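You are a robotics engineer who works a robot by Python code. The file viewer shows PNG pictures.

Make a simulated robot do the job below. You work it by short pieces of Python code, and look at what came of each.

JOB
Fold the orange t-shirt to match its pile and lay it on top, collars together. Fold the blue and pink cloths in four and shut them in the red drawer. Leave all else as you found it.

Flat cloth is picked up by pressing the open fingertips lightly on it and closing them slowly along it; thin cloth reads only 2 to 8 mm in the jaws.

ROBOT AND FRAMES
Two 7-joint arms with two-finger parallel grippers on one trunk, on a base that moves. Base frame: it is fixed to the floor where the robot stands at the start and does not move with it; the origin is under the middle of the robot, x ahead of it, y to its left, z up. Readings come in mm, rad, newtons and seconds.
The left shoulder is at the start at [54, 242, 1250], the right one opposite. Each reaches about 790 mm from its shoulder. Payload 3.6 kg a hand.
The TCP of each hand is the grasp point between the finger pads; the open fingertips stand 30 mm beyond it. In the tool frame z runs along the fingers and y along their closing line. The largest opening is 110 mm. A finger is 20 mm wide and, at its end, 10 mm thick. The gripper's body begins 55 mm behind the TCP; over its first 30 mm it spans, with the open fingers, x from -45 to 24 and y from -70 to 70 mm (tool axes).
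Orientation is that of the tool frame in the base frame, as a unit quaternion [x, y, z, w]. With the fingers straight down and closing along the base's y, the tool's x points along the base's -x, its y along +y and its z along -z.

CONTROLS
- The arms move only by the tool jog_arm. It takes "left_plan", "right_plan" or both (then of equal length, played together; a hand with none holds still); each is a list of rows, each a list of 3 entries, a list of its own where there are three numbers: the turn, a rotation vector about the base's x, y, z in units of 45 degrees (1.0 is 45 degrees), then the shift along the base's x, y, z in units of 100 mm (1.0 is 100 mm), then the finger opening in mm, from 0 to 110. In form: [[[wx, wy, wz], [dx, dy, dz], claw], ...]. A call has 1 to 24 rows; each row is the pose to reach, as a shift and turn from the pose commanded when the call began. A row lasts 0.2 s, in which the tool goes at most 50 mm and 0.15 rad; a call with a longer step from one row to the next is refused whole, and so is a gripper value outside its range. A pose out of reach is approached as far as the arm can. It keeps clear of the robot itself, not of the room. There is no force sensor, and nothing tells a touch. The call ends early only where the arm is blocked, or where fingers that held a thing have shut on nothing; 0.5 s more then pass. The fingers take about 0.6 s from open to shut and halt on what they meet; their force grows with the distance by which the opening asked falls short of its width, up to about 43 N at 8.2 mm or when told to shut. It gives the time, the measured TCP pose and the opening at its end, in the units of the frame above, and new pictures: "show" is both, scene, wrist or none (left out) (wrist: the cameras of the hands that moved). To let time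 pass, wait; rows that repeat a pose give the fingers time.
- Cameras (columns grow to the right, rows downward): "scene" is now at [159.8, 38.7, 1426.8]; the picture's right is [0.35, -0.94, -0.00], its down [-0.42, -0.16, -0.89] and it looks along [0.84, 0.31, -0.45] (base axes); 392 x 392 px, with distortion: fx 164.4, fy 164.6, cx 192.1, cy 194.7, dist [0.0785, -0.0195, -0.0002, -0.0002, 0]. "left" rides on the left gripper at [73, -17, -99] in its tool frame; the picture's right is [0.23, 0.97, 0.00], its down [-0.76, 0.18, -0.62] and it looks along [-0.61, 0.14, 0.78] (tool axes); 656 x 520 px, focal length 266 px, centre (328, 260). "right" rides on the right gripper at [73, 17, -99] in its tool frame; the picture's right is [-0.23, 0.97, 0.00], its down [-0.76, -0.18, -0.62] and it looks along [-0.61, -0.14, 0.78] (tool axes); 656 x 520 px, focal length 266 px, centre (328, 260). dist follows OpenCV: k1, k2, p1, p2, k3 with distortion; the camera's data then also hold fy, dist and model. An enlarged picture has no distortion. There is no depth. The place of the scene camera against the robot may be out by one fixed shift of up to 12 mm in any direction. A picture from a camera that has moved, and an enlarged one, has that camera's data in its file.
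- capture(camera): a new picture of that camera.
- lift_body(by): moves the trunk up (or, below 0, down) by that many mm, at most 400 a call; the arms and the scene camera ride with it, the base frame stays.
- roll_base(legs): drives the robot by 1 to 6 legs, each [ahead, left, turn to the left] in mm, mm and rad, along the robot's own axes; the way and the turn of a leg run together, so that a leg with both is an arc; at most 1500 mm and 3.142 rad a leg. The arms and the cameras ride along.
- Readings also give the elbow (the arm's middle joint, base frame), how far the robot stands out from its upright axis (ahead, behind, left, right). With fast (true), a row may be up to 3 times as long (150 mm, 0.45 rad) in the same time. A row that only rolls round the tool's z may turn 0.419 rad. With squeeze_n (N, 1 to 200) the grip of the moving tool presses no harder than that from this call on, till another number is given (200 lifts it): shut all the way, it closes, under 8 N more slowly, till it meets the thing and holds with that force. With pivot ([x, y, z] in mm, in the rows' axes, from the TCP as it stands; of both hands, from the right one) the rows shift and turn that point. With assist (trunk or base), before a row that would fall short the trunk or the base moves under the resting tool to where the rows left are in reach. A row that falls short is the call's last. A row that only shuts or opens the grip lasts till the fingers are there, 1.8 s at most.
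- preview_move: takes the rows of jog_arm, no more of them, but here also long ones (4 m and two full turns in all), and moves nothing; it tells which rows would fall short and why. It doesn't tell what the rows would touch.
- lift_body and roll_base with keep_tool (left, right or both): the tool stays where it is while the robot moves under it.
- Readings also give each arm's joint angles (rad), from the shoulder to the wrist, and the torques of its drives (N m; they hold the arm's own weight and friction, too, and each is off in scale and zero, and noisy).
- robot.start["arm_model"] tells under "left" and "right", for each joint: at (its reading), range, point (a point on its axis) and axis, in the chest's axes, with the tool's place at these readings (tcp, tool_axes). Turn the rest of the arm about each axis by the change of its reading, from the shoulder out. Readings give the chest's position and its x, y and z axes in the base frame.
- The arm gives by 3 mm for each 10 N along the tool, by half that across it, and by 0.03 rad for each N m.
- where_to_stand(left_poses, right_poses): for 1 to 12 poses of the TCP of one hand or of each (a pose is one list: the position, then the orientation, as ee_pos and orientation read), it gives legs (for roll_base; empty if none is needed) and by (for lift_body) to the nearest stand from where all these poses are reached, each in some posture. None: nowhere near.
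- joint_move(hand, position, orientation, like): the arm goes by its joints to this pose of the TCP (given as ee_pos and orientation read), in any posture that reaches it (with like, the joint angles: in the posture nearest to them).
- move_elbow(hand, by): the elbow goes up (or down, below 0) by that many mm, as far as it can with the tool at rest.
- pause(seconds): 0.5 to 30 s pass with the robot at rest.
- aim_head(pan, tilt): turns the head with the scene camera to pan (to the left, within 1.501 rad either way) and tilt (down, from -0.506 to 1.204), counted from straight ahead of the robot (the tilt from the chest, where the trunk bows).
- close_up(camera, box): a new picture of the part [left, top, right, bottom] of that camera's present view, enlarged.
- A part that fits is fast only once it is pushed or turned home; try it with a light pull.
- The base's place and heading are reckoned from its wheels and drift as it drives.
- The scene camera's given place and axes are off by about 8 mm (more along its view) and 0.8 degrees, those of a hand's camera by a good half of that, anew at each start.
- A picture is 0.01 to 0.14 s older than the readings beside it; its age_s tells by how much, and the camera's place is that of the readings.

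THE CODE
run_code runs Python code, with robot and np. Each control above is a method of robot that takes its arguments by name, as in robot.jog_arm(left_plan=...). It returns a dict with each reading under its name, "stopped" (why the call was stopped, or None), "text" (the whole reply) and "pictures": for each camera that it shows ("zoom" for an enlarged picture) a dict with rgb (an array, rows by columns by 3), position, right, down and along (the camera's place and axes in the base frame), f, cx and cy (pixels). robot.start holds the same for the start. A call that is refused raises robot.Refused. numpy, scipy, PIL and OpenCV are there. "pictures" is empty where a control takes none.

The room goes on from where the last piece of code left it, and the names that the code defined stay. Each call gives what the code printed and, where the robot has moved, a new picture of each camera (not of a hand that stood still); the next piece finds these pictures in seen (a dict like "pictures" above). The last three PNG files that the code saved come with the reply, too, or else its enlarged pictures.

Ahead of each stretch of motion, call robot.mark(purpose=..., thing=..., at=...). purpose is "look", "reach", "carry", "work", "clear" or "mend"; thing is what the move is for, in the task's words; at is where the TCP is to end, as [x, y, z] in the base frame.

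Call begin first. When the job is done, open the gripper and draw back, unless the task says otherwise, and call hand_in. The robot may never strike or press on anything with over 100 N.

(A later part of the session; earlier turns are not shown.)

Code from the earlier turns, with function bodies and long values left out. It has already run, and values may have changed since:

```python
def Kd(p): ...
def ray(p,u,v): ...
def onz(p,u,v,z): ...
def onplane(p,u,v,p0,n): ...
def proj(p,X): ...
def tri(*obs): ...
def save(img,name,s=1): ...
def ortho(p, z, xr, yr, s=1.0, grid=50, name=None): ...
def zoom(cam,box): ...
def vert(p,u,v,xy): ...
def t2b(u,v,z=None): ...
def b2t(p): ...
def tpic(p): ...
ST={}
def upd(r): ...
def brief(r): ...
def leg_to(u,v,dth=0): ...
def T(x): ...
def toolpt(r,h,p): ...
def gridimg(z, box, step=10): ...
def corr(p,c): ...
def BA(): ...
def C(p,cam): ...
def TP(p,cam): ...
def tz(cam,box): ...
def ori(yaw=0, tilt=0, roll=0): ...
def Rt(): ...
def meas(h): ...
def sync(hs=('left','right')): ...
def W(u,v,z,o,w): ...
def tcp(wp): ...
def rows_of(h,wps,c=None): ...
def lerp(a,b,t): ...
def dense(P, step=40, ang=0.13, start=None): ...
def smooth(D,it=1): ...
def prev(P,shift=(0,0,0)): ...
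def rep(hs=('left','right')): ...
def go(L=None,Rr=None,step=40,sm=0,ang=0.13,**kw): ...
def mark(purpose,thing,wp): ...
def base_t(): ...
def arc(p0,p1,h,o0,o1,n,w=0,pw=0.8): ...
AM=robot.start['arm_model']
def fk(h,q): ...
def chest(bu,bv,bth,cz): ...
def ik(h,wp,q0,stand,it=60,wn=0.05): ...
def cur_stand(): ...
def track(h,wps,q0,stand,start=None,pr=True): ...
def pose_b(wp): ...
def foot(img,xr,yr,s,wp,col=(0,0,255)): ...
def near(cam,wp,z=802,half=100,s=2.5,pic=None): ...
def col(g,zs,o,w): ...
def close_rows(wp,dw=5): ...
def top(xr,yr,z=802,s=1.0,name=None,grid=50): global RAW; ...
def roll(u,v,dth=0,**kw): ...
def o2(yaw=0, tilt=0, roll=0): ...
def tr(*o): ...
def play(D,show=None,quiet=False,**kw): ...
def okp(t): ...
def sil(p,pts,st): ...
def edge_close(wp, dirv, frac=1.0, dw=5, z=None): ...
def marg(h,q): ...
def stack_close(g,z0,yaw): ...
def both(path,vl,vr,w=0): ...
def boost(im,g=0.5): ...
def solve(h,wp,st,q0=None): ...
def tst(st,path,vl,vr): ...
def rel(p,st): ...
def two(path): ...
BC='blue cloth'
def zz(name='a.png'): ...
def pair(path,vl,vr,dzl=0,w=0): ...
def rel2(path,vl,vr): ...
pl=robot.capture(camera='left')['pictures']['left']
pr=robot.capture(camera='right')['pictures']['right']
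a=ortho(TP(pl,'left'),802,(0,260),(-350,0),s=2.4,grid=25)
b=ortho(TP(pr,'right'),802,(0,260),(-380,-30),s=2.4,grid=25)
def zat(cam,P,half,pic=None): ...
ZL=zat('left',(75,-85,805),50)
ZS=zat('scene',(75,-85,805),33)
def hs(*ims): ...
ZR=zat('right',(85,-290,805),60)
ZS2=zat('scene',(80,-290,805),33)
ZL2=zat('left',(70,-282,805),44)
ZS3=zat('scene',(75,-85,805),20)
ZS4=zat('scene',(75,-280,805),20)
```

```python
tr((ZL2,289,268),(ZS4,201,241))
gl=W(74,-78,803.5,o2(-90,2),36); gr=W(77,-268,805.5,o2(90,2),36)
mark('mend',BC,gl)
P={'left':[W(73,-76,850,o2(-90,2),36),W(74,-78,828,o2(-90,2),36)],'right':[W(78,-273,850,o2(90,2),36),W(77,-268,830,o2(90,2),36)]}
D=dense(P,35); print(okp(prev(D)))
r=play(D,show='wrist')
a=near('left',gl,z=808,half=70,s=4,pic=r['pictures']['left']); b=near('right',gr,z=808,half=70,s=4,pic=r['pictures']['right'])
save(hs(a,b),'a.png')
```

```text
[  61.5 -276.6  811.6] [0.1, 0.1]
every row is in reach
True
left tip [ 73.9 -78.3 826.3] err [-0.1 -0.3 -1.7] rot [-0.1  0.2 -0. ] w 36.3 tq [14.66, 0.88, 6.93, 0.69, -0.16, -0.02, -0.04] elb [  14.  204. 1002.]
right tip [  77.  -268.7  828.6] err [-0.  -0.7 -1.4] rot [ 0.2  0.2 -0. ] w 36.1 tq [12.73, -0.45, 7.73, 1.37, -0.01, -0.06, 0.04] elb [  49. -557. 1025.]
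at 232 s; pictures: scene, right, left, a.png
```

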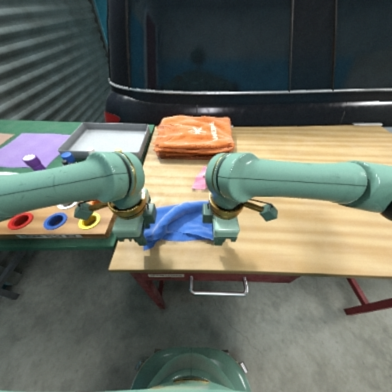

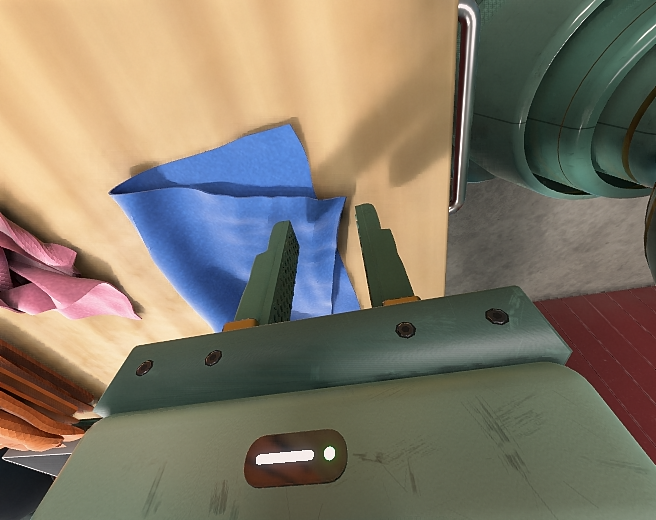

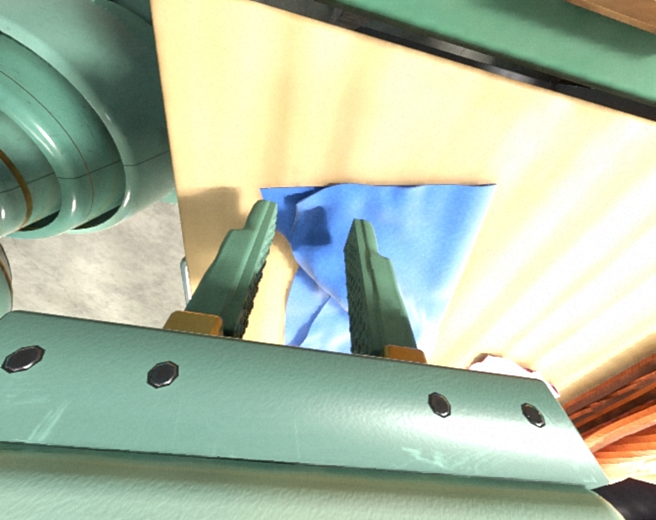

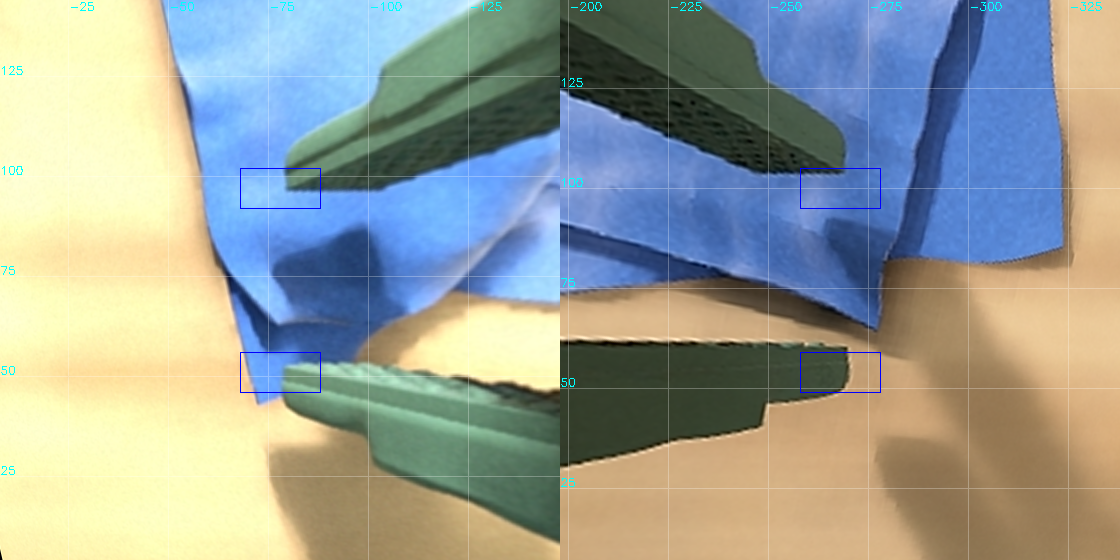

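```python
gl=W(74,-79,805,o2(-90,2),36); gr=W(76,-267.5,806.5,o2(90,2),36)
D={'left':[W(74,-79,812,o2(-90,2),36),gl,gl],'right':[W(76,-267.5,814,o2(90,2),36),gr,gr]}
r=play(D,show='wrist')
a=zat('left',(72,-79,805),60); b=zat('right',(76,-268,805),60)
save(hs(a['rgb'],b['rgb']),'a.png')
```

```text
left tip [ 74.3 -78.8 803.4] err [ 0.3  0.2 -1.6] rot [-0.2  0.1 -0.1] w 36.3 tq [14.1, -0.38, 7.17, 0.23, -0.18, 0.04, -0.13] elb [  7. 202. 985.]
right tip [  76.  -267.5  805.1] err [-0.   0.  -1.4] rot [ 0.2  0.2 -0. ] w 36.1 tq [13.16, -0.62, 7.29, 1.28, 0.03, -0.02, 0.05] elb [  44. -556. 1007.]
at 233 s; pictures: scene, right, left, a.png
```

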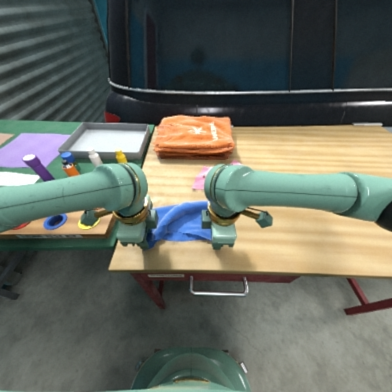

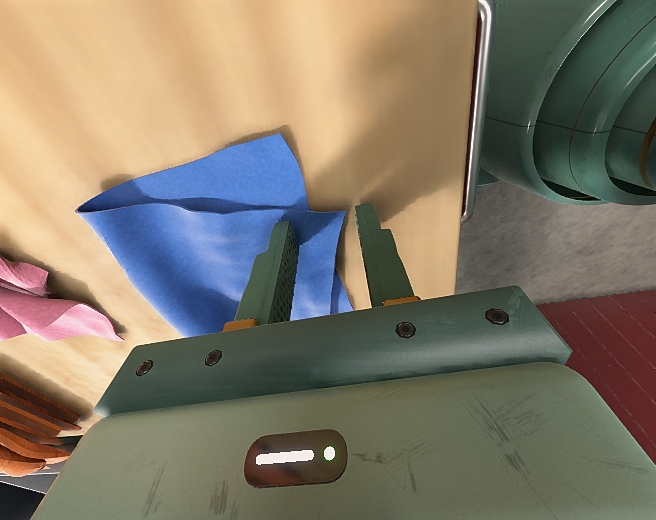

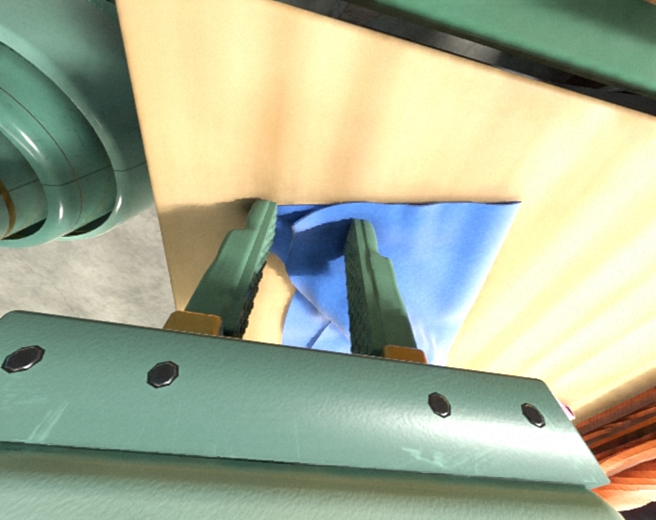

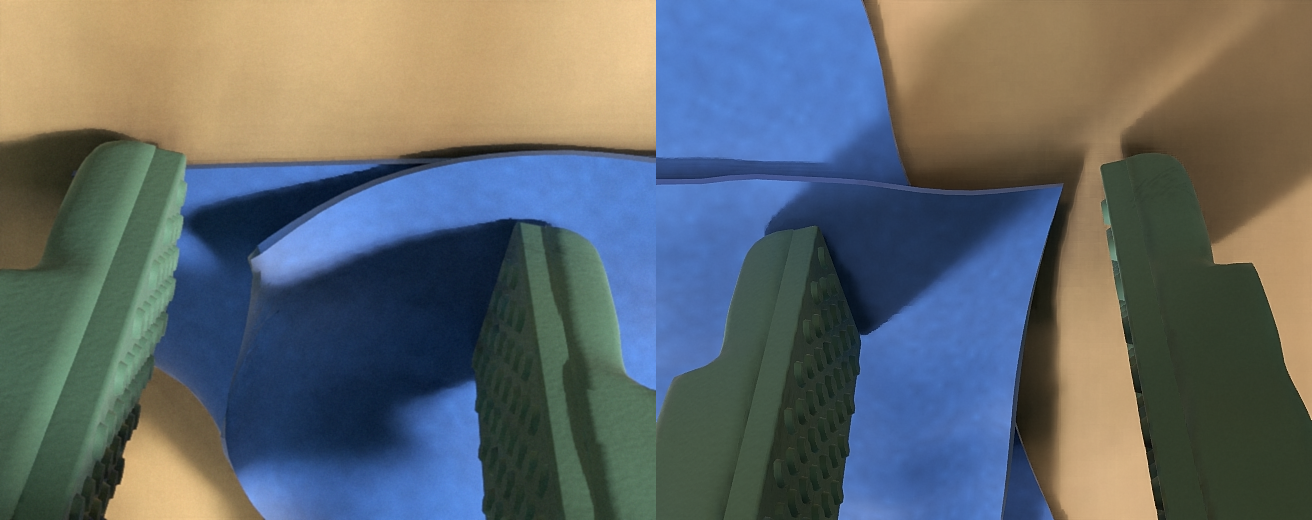

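```python
for z in (801,803,805,807,809,811):
    print(z,np.round(onz(b,1062-656,184,z),1), 'fing',np.round(onz(b,1102-656,166,z),1))
zs=zat('scene',(66,-262,805),20); save(zs['rgb'],'a.png',2)
```

```text
801 [  64.  -275.4  801. ] fing [  58.4 -276.8  801. ]
803 [  63.8 -276.4  803. ] fing [  58.4 -277.8  803. ]
805 [  63.7 -277.5  805. ] fing [  58.3 -278.9  805. ]
807 [  63.5 -278.6  807. ] fing [  58.2 -279.9  807. ]
809 [  63.3 -279.6  809. ] fing [  58.1 -281.   809. ]
811 [  63.2 -280.7  811. ] fing [  58.1 -282.   811. ]
at 233 s; pictures: a.png
```

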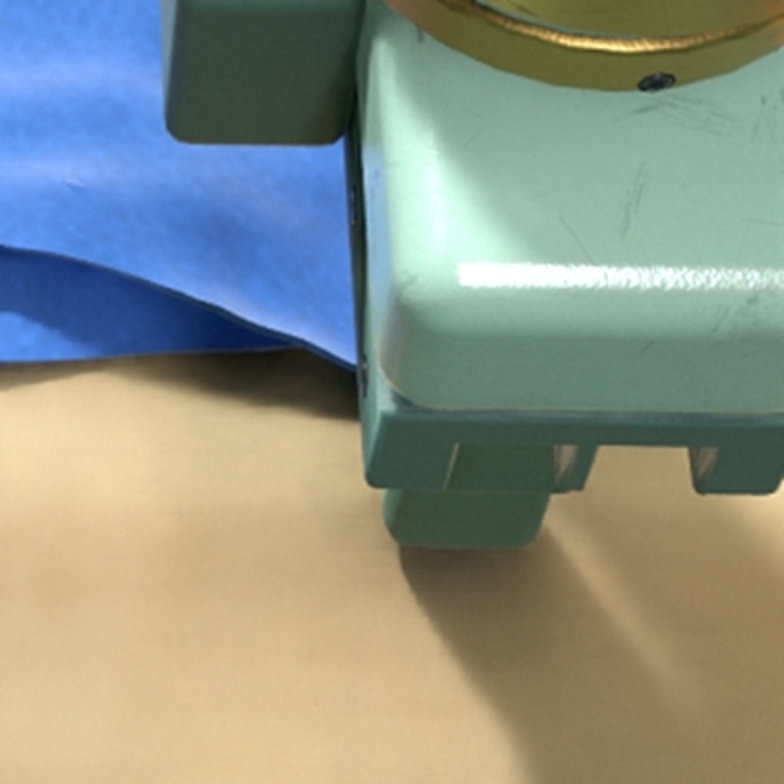

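```python
L=[gl]+edge_close(gl,(1,0,0),1.0,5)
Rr=[gr]+edge_close(gr,(1,0,0),1.0,5)
zr=[804.5,804.5,804.5,805,806.3,807,807,807,807,807]
Rr=[(np.array([w[0][0],w[0][1],zr[i]]),w[1],w[2]) for i,w in enumerate(Rr)]
for a_,b_ in zip(L,Rr):print(a_[0],a_[2],b_[0],b_[2])
pl_=L[-1][0];pr_=Rr[-1][0]
L+=[W(pl_[0]+3,pl_[1],820,o2(-90,2),0),W(pl_[0]+12,pl_[1]+2,842,o2(-90,2),0)]
Rr+=[W(pr_[0]+3,pr_[1]-3,821,o2(90,2),0),W(pr_[0]+12,pr_[1]-14,843,o2(90,2),0)]
r=play({'left':L,'right':Rr},show='wrist')
a=zat('left',(100,-79,830),90); b=zat('right',(100,-280,830),90)
save(hs(a['rgb'],b['rgb']),'a.png')
```

```text
[ 74. -79. 805.] 36 [  76.  -267.5  804.5] 36
[ 76.5 -79.  805. ] 31.0 [  78.5 -267.5  804.5] 31.0
[ 79. -79. 805.] 26.0 [  81.  -267.5  804.5] 26.0
[ 81.5 -79.  805. ] 21.0 [  83.5 -267.5  805. ] 21.0
[ 84. -79. 805.] 16.0 [  86.  -267.5  806.3] 16.0
[ 90. -79. 805.] 0.0 [  92.  -267.5  807. ] 0.0
[ 90. -79. 805.] 0.0 [  92.  -267.5  807. ] 0.0
[ 90. -79. 805.] 0.0 [  92.  -267.5  807. ] 0.0
left tip [102.5 -77.5 840.9] err [ 0.5 -0.5 -1.1] rot [-0.2 -0.  -0.1] w 1.8 tq [15.31, -0.27, 6.76, -0.33, -0.12, -0.08, -0.04] elb [  21.  199. 1011.]
right tip [ 103.7 -282.1  842. ] err [-0.3 -0.6 -1. ] rot [0.1 0.1 0. ] w 2.1 tq [14.22, -0.77, 7.45, 0.84, 0.08, -0.06, 0.11] elb [  48. -568. 1036.]
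at 235 s; pictures: scene, right, left, a.png
```

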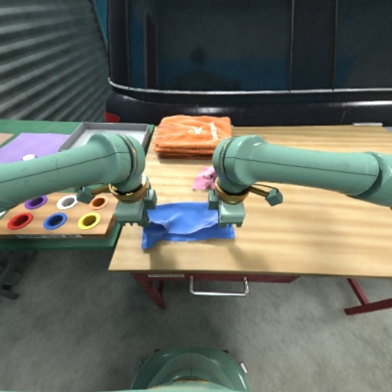

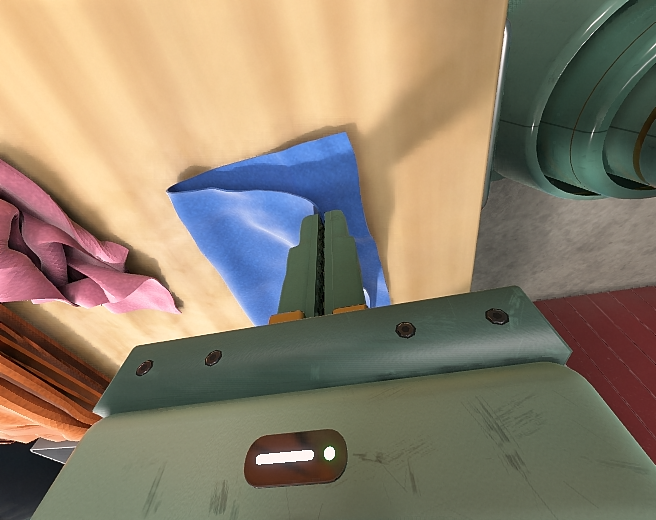

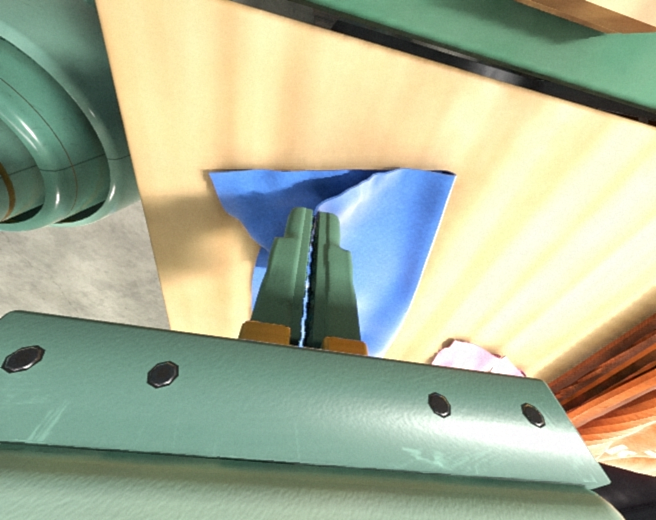

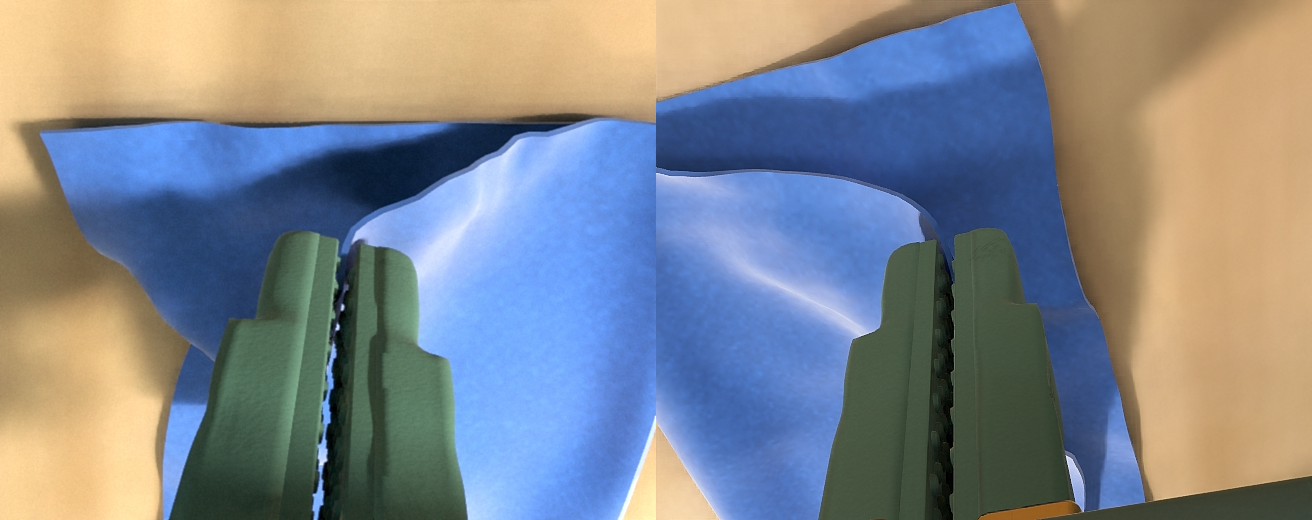

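```python
P={'left':[W(135,-70,880,o2(-90,2),0),W(150,-66,940,o2(-90,0),0),W(115,-66,1020,o2(-90,0),0),W(60,-66,1075,o2(-90,0),0)],
   'right':[W(135,-300,881,o2(90,2),0),W(150,-304,941,o2(90,0),0),W(115,-304,1021,o2(90,0),0),W(60,-304,1076,o2(90,0),0)]}
D=smooth(dense(P,28)); print(okp(prev(D)))
mark('mend',BC,P['left'][-1])
r=play(D,show='wrist')
zs=zat('scene',(60,-185,950),75); save(zs['rgb'],'a.png',2)
```

```text
every row is in reach
True
left tip [  59.3  -66.4 1074.6] err [-0.7 -0.4 -0.4] rot [0.1 0.1 0. ] w 1.8 tq [12.98, -2.17, 6.27, -4.48, -0.18, -0.04, 0.0] elb [ -15.  208. 1244.]
right tip [  59.7 -304.4 1075.7] err [-0.3 -0.4 -0.3] rot [0.2 0.1 0.2] w 2.1 tq [11.35, 0.07, 6.71, -3.24, 0.06, 0.02, 0.04] elb [  11. -584. 1234.]
at 239 s; pictures: scene, right, left, a.png
```

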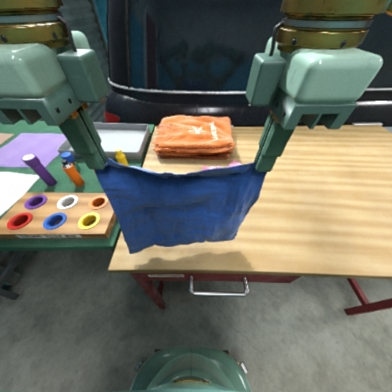

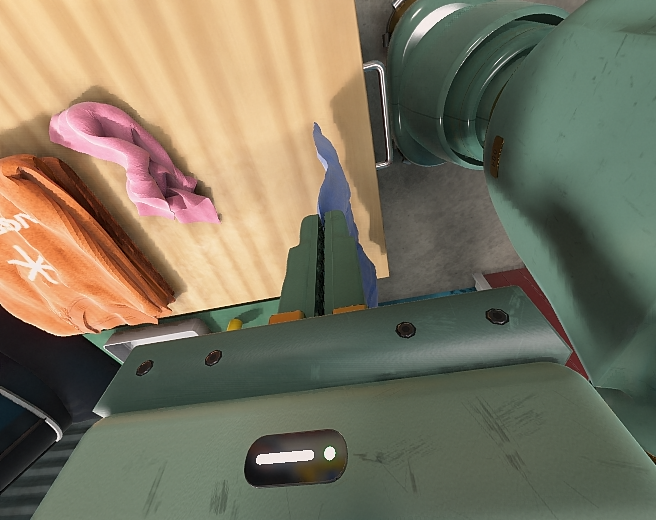

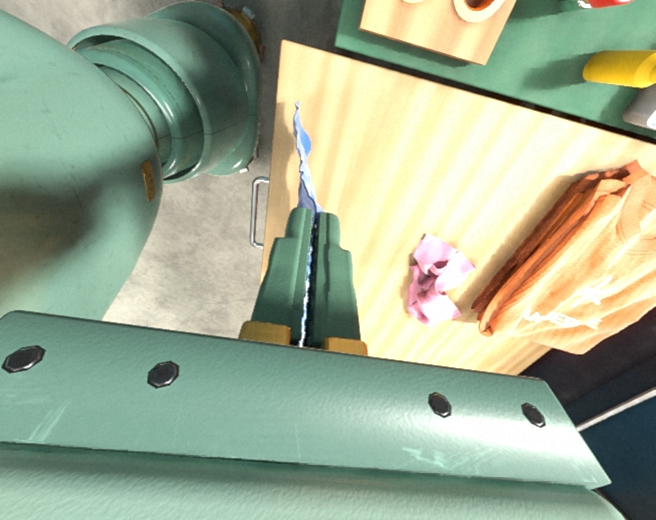

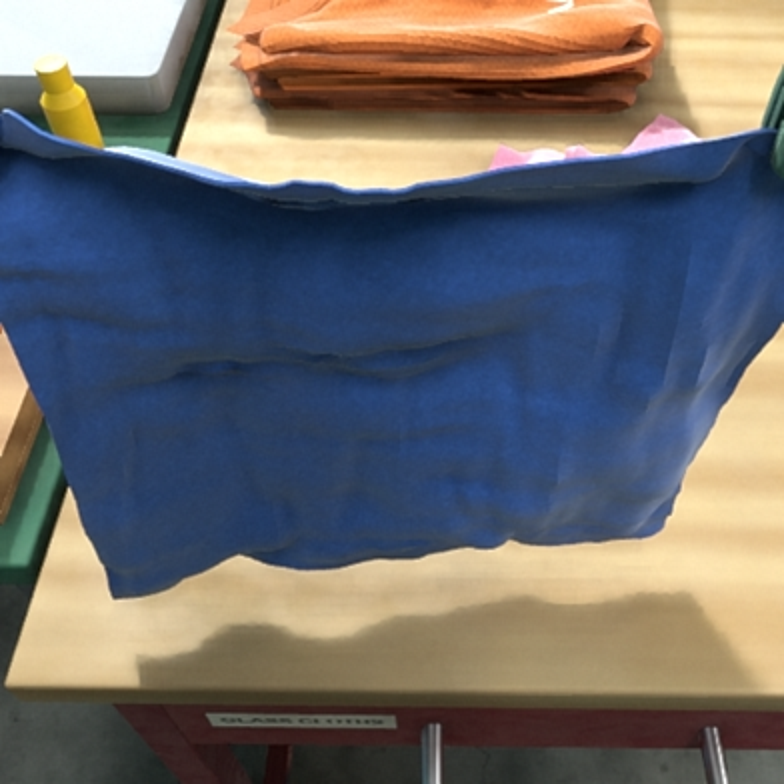

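```python
pl=TP(seen['left'],'left');pr=TP(seen['right'],'right')
tr((pl,297,101),(zs,113/2,598/2)); tr((pr,315,122),(zs,663/2,534/2))
for (x,y) in [(240,553),(310,570),(500,547),(350,195),(160,165),(620,155)]:
    print((x,y),np.round(onplane(zs,x/2,y/2,0,55),1) if True else '')
```

```text
[ 26.2 -52.2 834.1] [1.4, 1.4]
[  72.5 -316.1  817.6] [2.0, 2.0]
(240, 553) [0. 0. 0.]
(310, 570) [0. 0. 0.]
(500, 547) [0. 0. 0.]
(350, 195) [0. 0. 0.]
(160, 165) [0. 0. 0.]
(620, 155) [0. 0. 0.]
at 239 s; pictures: none, as the robot has not moved
```

```python
path=[(35,1070,0),(22,1064,0),(55,1040,0),(100,1003,0),(145,968,0),(190,940,0),(235,918,0),(262,908,0)]
P=both(path,-63,-305)
for w in P['right']: w[0][2]+=3
D=dense(P,22); print(okp(prev(D)),len(D['left']))
mark('work',BC,P['left'][-1])
r=play(D,show='wrist')
img=top((0,330),(-400,0),z=802,s=2,name='top.png')
```

```text
every row is in reach
True 19
left tip [262.5 -63.3 907. ] err [ 0.5 -0.3 -1. ] rot [0.  0.2 0. ] w 1.8 tq [20.17, -0.99, 7.22, -1.72, -0.12, -0.08, -0.09] elb [  60.  145. 1127.]
right tip [ 262.3 -305.4  909.3] err [ 0.3 -0.4 -1.7] rot [0.3 0.2 0. ] w 2.1 tq [17.28, -0.79, 7.54, -0.43, 0.02, 0.06, 0.04] elb [  70. -521. 1104.]
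at 245 s; pictures: scene, right, left, top.png
```

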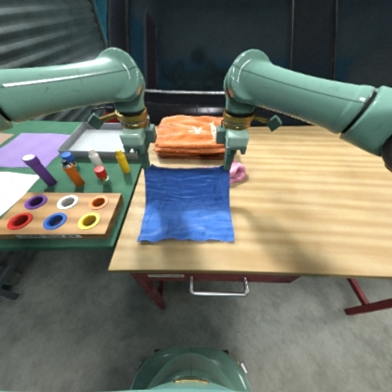

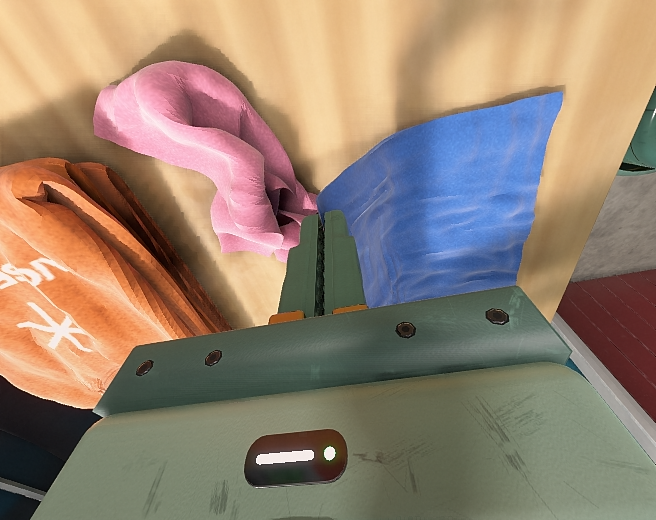

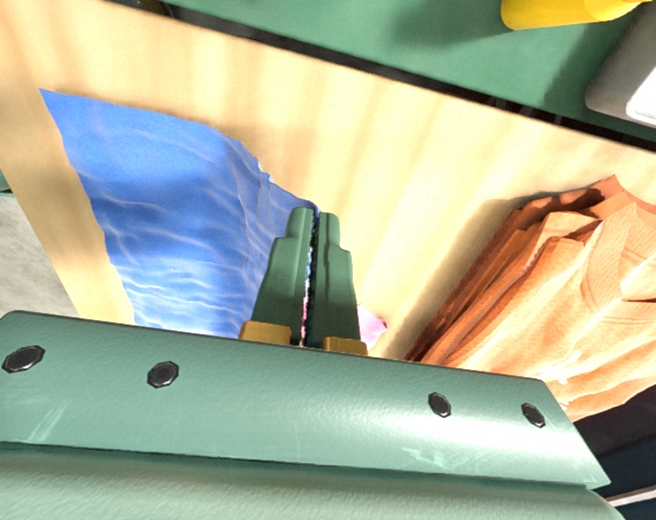

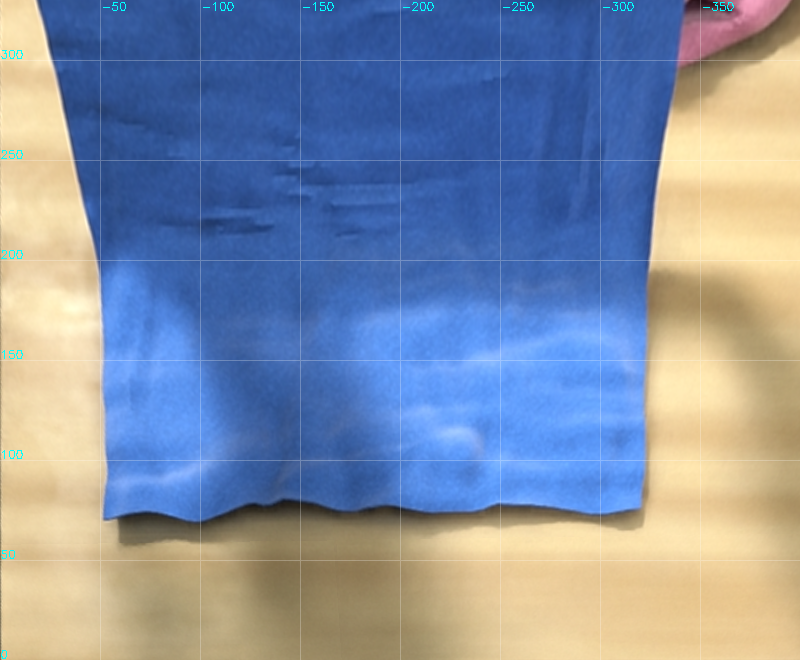

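```python
ps=TP(seen['scene'],'scene');pl=TP(seen['left'],'left');pr=TP(seen['right'],'right')
def so(u,v,z=802,p=None):
    p=p or ps
    x,y=proj(p,[[u,v,z]])[0];return (p,x,y)
cl=tr((pl,39,87),so(70,-51.5)); cr=tr((pr,563,91),so(76,-320.5))
```

```text
[ 66.8 -55.6 809.8] [1.5, 1.5]
[  74.9 -320.   804.2] [0.1, 0.1]
at 245 s; pictures: none, as the robot has not moved
```

```python
path=[(225,225,916,3,0),(188,191,909,8,0),(157,162,890,13,0),(131,138,866,18,0),(112,119,843,22,0)]
P=rel2(path,-65,-308)
D=dense(P,18); print(okp(prev(D)),len(D['left']))
mark('work',BC,W(94,-65,810,o2(-90,24),0))
r=play(D,show='wrist')
a=zat('left',(130,-60,815),130); b=zat('right',(130,-315,815),130)
save(hs(a['rgb'],b['rgb']),'a.png')
img=top((20,260),(-370,0),z=804,s=2.5,name='top.png')
```

```text
every row is in reach
True 14
left tip [112.4 -65.8 842.1] err [ 0.4 -0.8 -0.9] rot [0.1 0.2 0.1] w 1.8 tq [13.94, -0.34, 6.28, -0.3, -0.56, -0.15, -0.01] elb [  23.  219. 1100.]
right tip [ 118.7 -308.   842.9] err [-0.3 -0.  -1.1] rot [-0.   0.1 -0.2] w 2.1 tq [12.06, 0.03, 7.29, 0.07, -0.28, -0.19, -0.05] elb [  39. -596. 1070.]
at 249 s; pictures: scene, right, left, a.png, top.png
```

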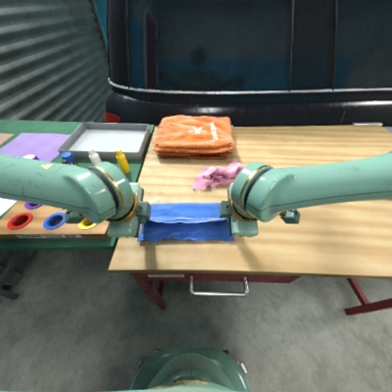

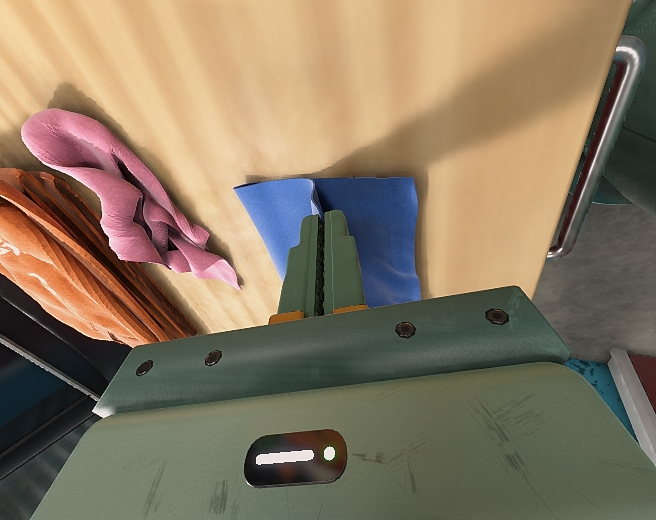

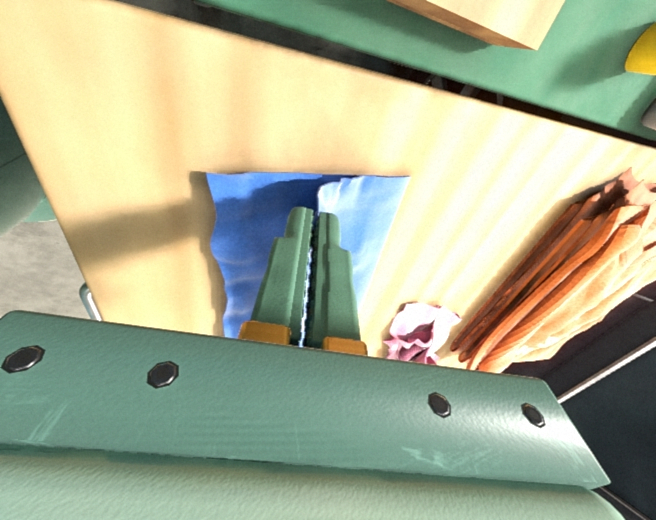

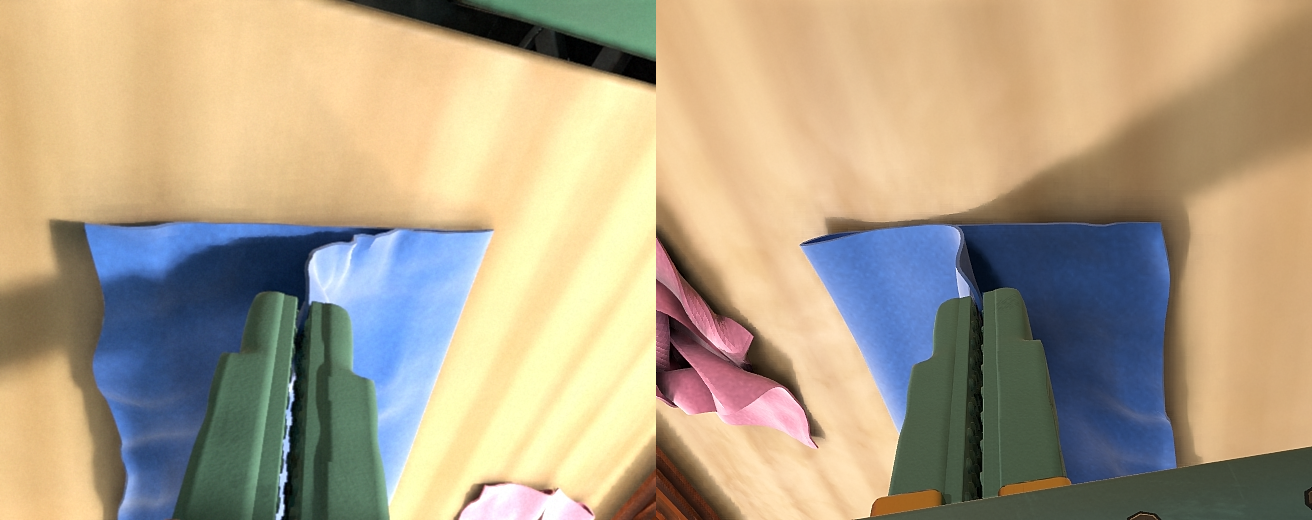

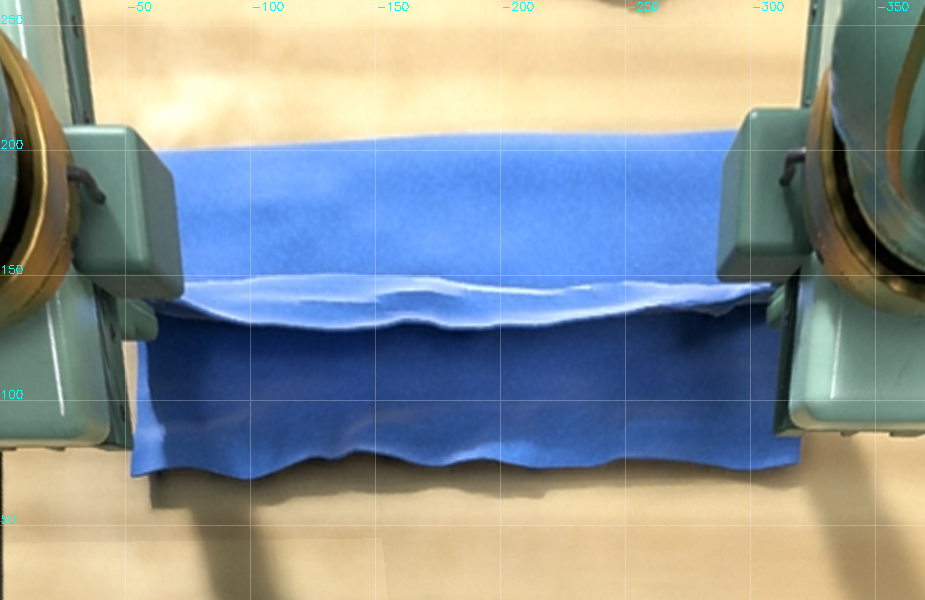

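```python
path=[(101,107,826,24,0),(92,98,812,24,0),(90,96,811,24,0),(88,94,814,24,14),(84,90,817,24,18),(74,80,823,24,18),(62,68,833,24,18),(52,58,848,20,22),(55,60,880,12,32),(65,68,915,5,36)]
P=rel2(path,-65,-308)
D=dense(P,20); print(okp(prev(D)),len(D['left']))
D1={h:D[h][:3] for h in D}; D2={h:D[h][3:] for h in D}
r=play(D1,quiet=True)
mark('clear',BC,P['left'][-1])
r=play(D2,show='wrist')
img=top((20,260),(-370,0),z=804,s=2.5,name='top.png')
```

```text
left hand would fall short: row 8, 9 (row 8: joint 4 at its end (1 is at the shoulder); short by 4.0 mm and 0.0 rad; another posture of the arm reaches the last pose; with assist the robot looks for a place from which the rows are in reach)
False 13
!! None [('left hand out of reach, approached as far as the arm can', 'row 5 (row 5: joint 4 at its end (1 is at the shoulder); short by 4.0 mm and 0.0 rad)')]
left tip [ 65.2 -65.5 829.7] err [  0.2  -0.5 -85.3] rot [  0.2 -18.8   0.1] w 17.9 tq [12.9, -0.5, 5.9, -0.3, -0.43, -0.24, -0.09] elb [  26.  213. 1091.]
right tip [  68.7 -308.9  833.4] err [  0.7  -0.9 -82.6] rot [ -0.  -18.9  -0.2] w 17.9 tq [10.45, -0.47, 6.34, 0.48, -0.37, -0.19, -0.03] elb [  43. -589. 1067.]
at 252 s; pictures: scene, right, left, top.png
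```

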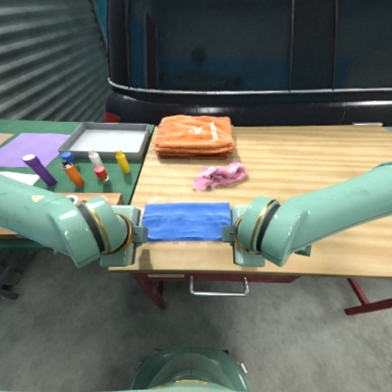

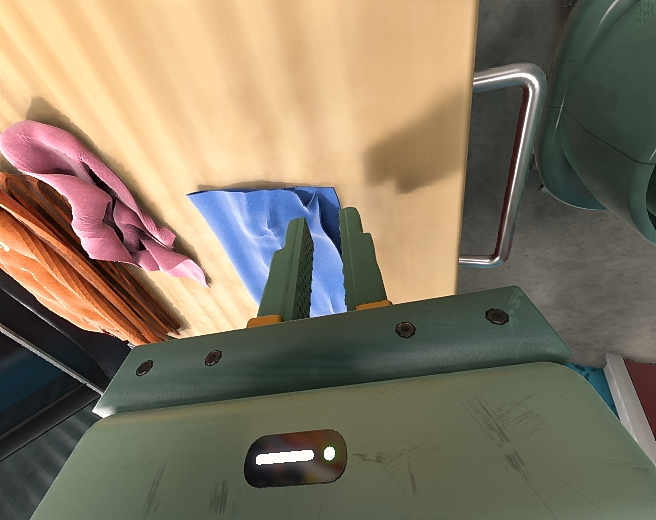

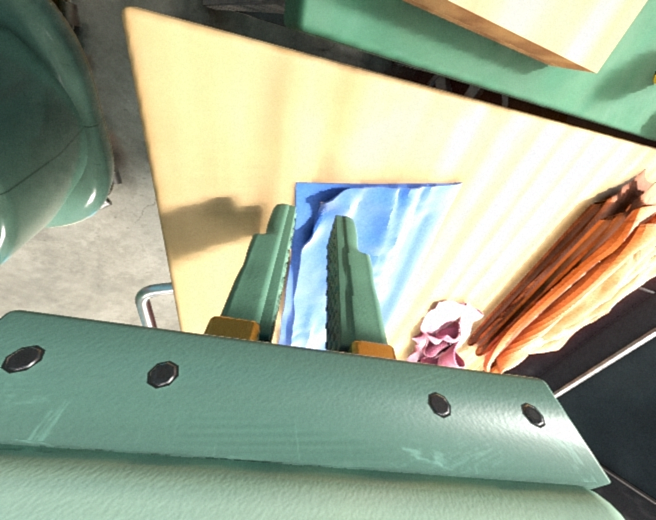

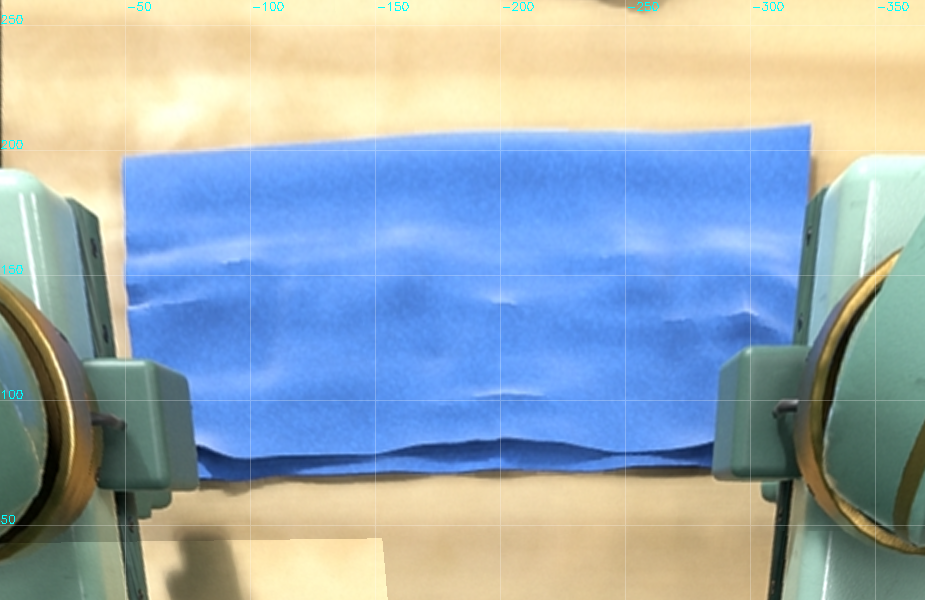

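```python
print(AM['left']['range']);print(AM['right']['range']);print(ST["left joints allow a turn about the tool's z of"],ST["right joints allow a turn about the tool's z of"])
st=cur_stand();print(st)
def test(nearh,yn,yf,v0,v1,st,tl=10,rl=20):
    farh='left' if nearh=='right' else 'right'
    s=np.sign(v0-v1) # roll sign at end: fingers point back to the crease
    vm=(v0+v1)/2
    for h,u,y,t in ((nearh,84,yn,tl),(farh,190,yf,-tl)):
        y0=-90 if h=='left' else 90
        wps=[W(u,-65 if h=='left' else -300,900,o2(y0,t),30),W(u,(v0+(-65 if h=='left' else -300))/2,900,o2((y0+y)/2,t),30),W(u,v0,880,o2(y,t),30),W(u,v0,802,o2(y,t),30),W(u,vm,900,o2(y,t,s*5),30),W(u,v1,812,o2(y,t,s*rl),30)]
        out=track(h,wps,ST[h+'_joint angles'],st,pr=False)
        print(h,'yaw',y,[(round(o[1]),marg(h,o[0])) for o in out[2:]])
print('L->R near right');test('right',0,-180,-75,-300,st)
print('L->R near left');test('left',0,180,-75,-300,st)
print('R->L near left');test('left',0,180,-300,-75,st)
print('R->L near right');test('right',0,-180,-300,-75,st)
```

```text
[[-1.15192, 2.96706], [-0.40143, 2.56563], [-2.56563, 2.56563], [0.03491, 2.51327], [-2.86234, 2.86234], [-2.86234, 2.86234], [-3.00197, 3.00197]]
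[[-1.15192, 2.96706], [-0.40143, 2.56563], [-2.56563, 2.56563], [0.03491, 2.51327], [-2.86234, 2.86234], [-2.86234, 2.86234], [-3.00197, 3.00197]]
[3.84, -2.094] [1.92, -4.014]
(np.float64(-337.4), np.float64(-203.8), -0.0, 1101.8)
L->R near right
right yaw 0 [(0, (0.2, 2)), (0, (0.17, 2)), (0, (0.49, 4)), (0, (0.22, 4))]
left yaw -180 [(0, (0.47, 5)), (0, (0.7, 6)), (0, (0.4, 5)), (35, (0.03, 2))]
L->R near left
left yaw 0 [(0, (0.23, 4)), (0, (0.27, 4)), (0, (0.51, 4)), (0, (0.03, 2))]
right yaw 180 [(3, (0.03, 2)), (6, (0.03, 2)), (0, (0.46, 5)), (0, (0.69, 5))]
R->L near left
left yaw 0 [(0, (0.28, 2)), (0, (0.23, 2)), (0, (0.41, 4)), (0, (0.2, 4))]
right yaw 180 [(0, (0.41, 6)), (0, (0.47, 6)), (0, (0.37, 2)), (59, (0.03, 2))]
R->L near right
right yaw 0 [(0, (0.28, 4)), (0, (0.32, 4)), (0, (0.51, 2)), (13, (0.03, 2))]
left yaw -180 [(0, (0.16, 2)), (0, (0.14, 2)), (0, (0.49, 5)), (0, (0.71, 5))]
at 252 s; pictures: none, as the robot has not moved
```

```python
a=zat('right',(140,-315,805),100); b=zat('left',(130,-55,805),100)
save(hs(b['rgb'],a['rgb']),'a.png')
save(hs(ortho(b,804,(40,230),(-150,-20),s=4,grid=25),ortho(a,804,(40,230),(-360,-230),s=4,grid=25)),'b.png')
for tl in (3,5,8):
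    gn=W(88,-311,801,o2(0,tl,4),38); gf=W(191,-312,801,o2(-180,-tl,4),38)
    P={'left':[W(85,-90,875,o2(-100,14),30),W(160,-190,890,o2(-140,2,2),38),W(191,-300,865,o2(-180,-tl,4),38),gf],
       'right':[W(72,-315,870,o2(75,18),30),W(80,-325,880,o2(35,10,2),38),W(88,-313,860,o2(0,tl,4),38),gn]}
    print(tl);prev(P)
```

```text
3
every row is in reach
5
every row is in reach
8
every row is in reach
at 252 s; pictures: scene, a.png, b.png
```

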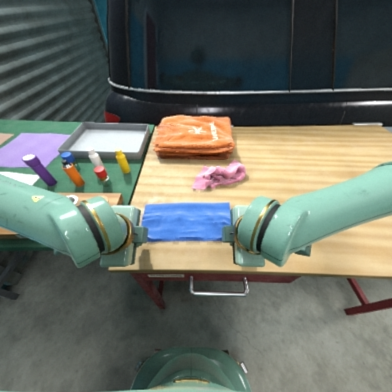

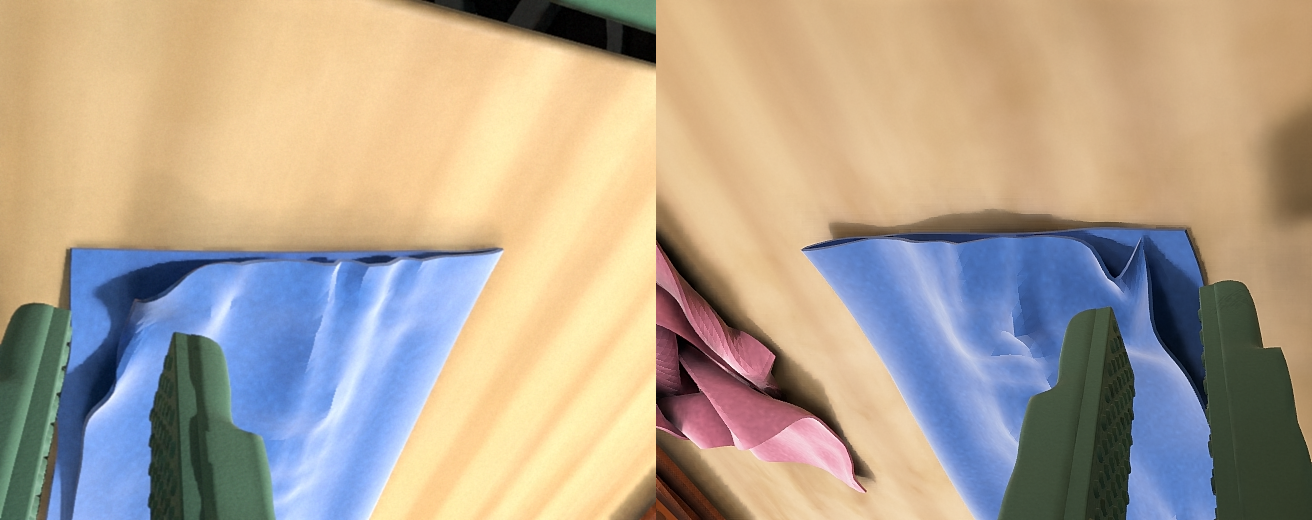

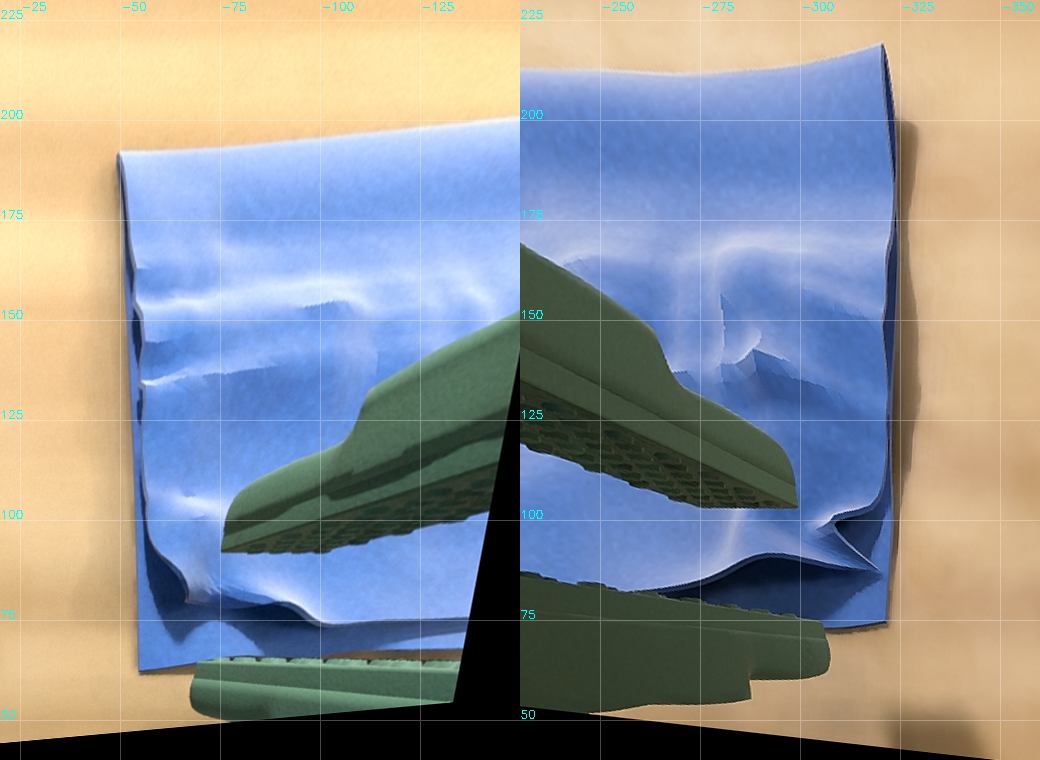

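```python
sync()
gn=W(94,-310,801,o2(0,5,4),38); gf=W(193,-311,801,o2(-180,-5,4),38)
P={'left':[W(80,-75,868,o2(-95,16),26),W(150,-170,890,o2(-135,3,2),38),W(190,-280,875,o2(-172,-5,4),38),W(193,-311,835,o2(-180,-5,4),38)],
   'right':[W(70,-312,870,o2(82,18),26),W(76,-325,885,o2(42,10,2),38),W(88,-316,872,o2(6,5,4),38),W(94,-310,835,o2(0,5,4),38)]}
D=smooth(dense(P,40)); ok=okp(prev(D)); print(len(D['left']))
if ok:
    mark('reach',BC,gn)
    r=play(D,show='wrist')
    a=near('left',gf,z=803,half=70,s=4,pic=r['pictures']['left']); b=near('right',gn,z=803,half=70,s=4,pic=r['pictures']['right'])
    save(hs(a,b),'a.png')
```

```text
every row is in reach
16
left tip [ 192.9 -311.7  834.8] err [-0.1 -0.7 -0.2] rot [-0.2  0.4 -0.3] w 39.1 tq [18.63, -1.85, 5.47, 0.11, -0.12, 0.02, -0.15] elb [  52.  -86. 1059.]
right tip [  94.4 -309.7  834.6] err [ 0.4  0.3 -0.4] rot [ 0.1 -0.1  0.2] w 38.0 tq [12.15, 0.16, 7.55, -0.23, -0.04, 0.16, -0.05] elb [  33. -609. 1096.]
at 256 s; pictures: scene, right, left, a.png
```

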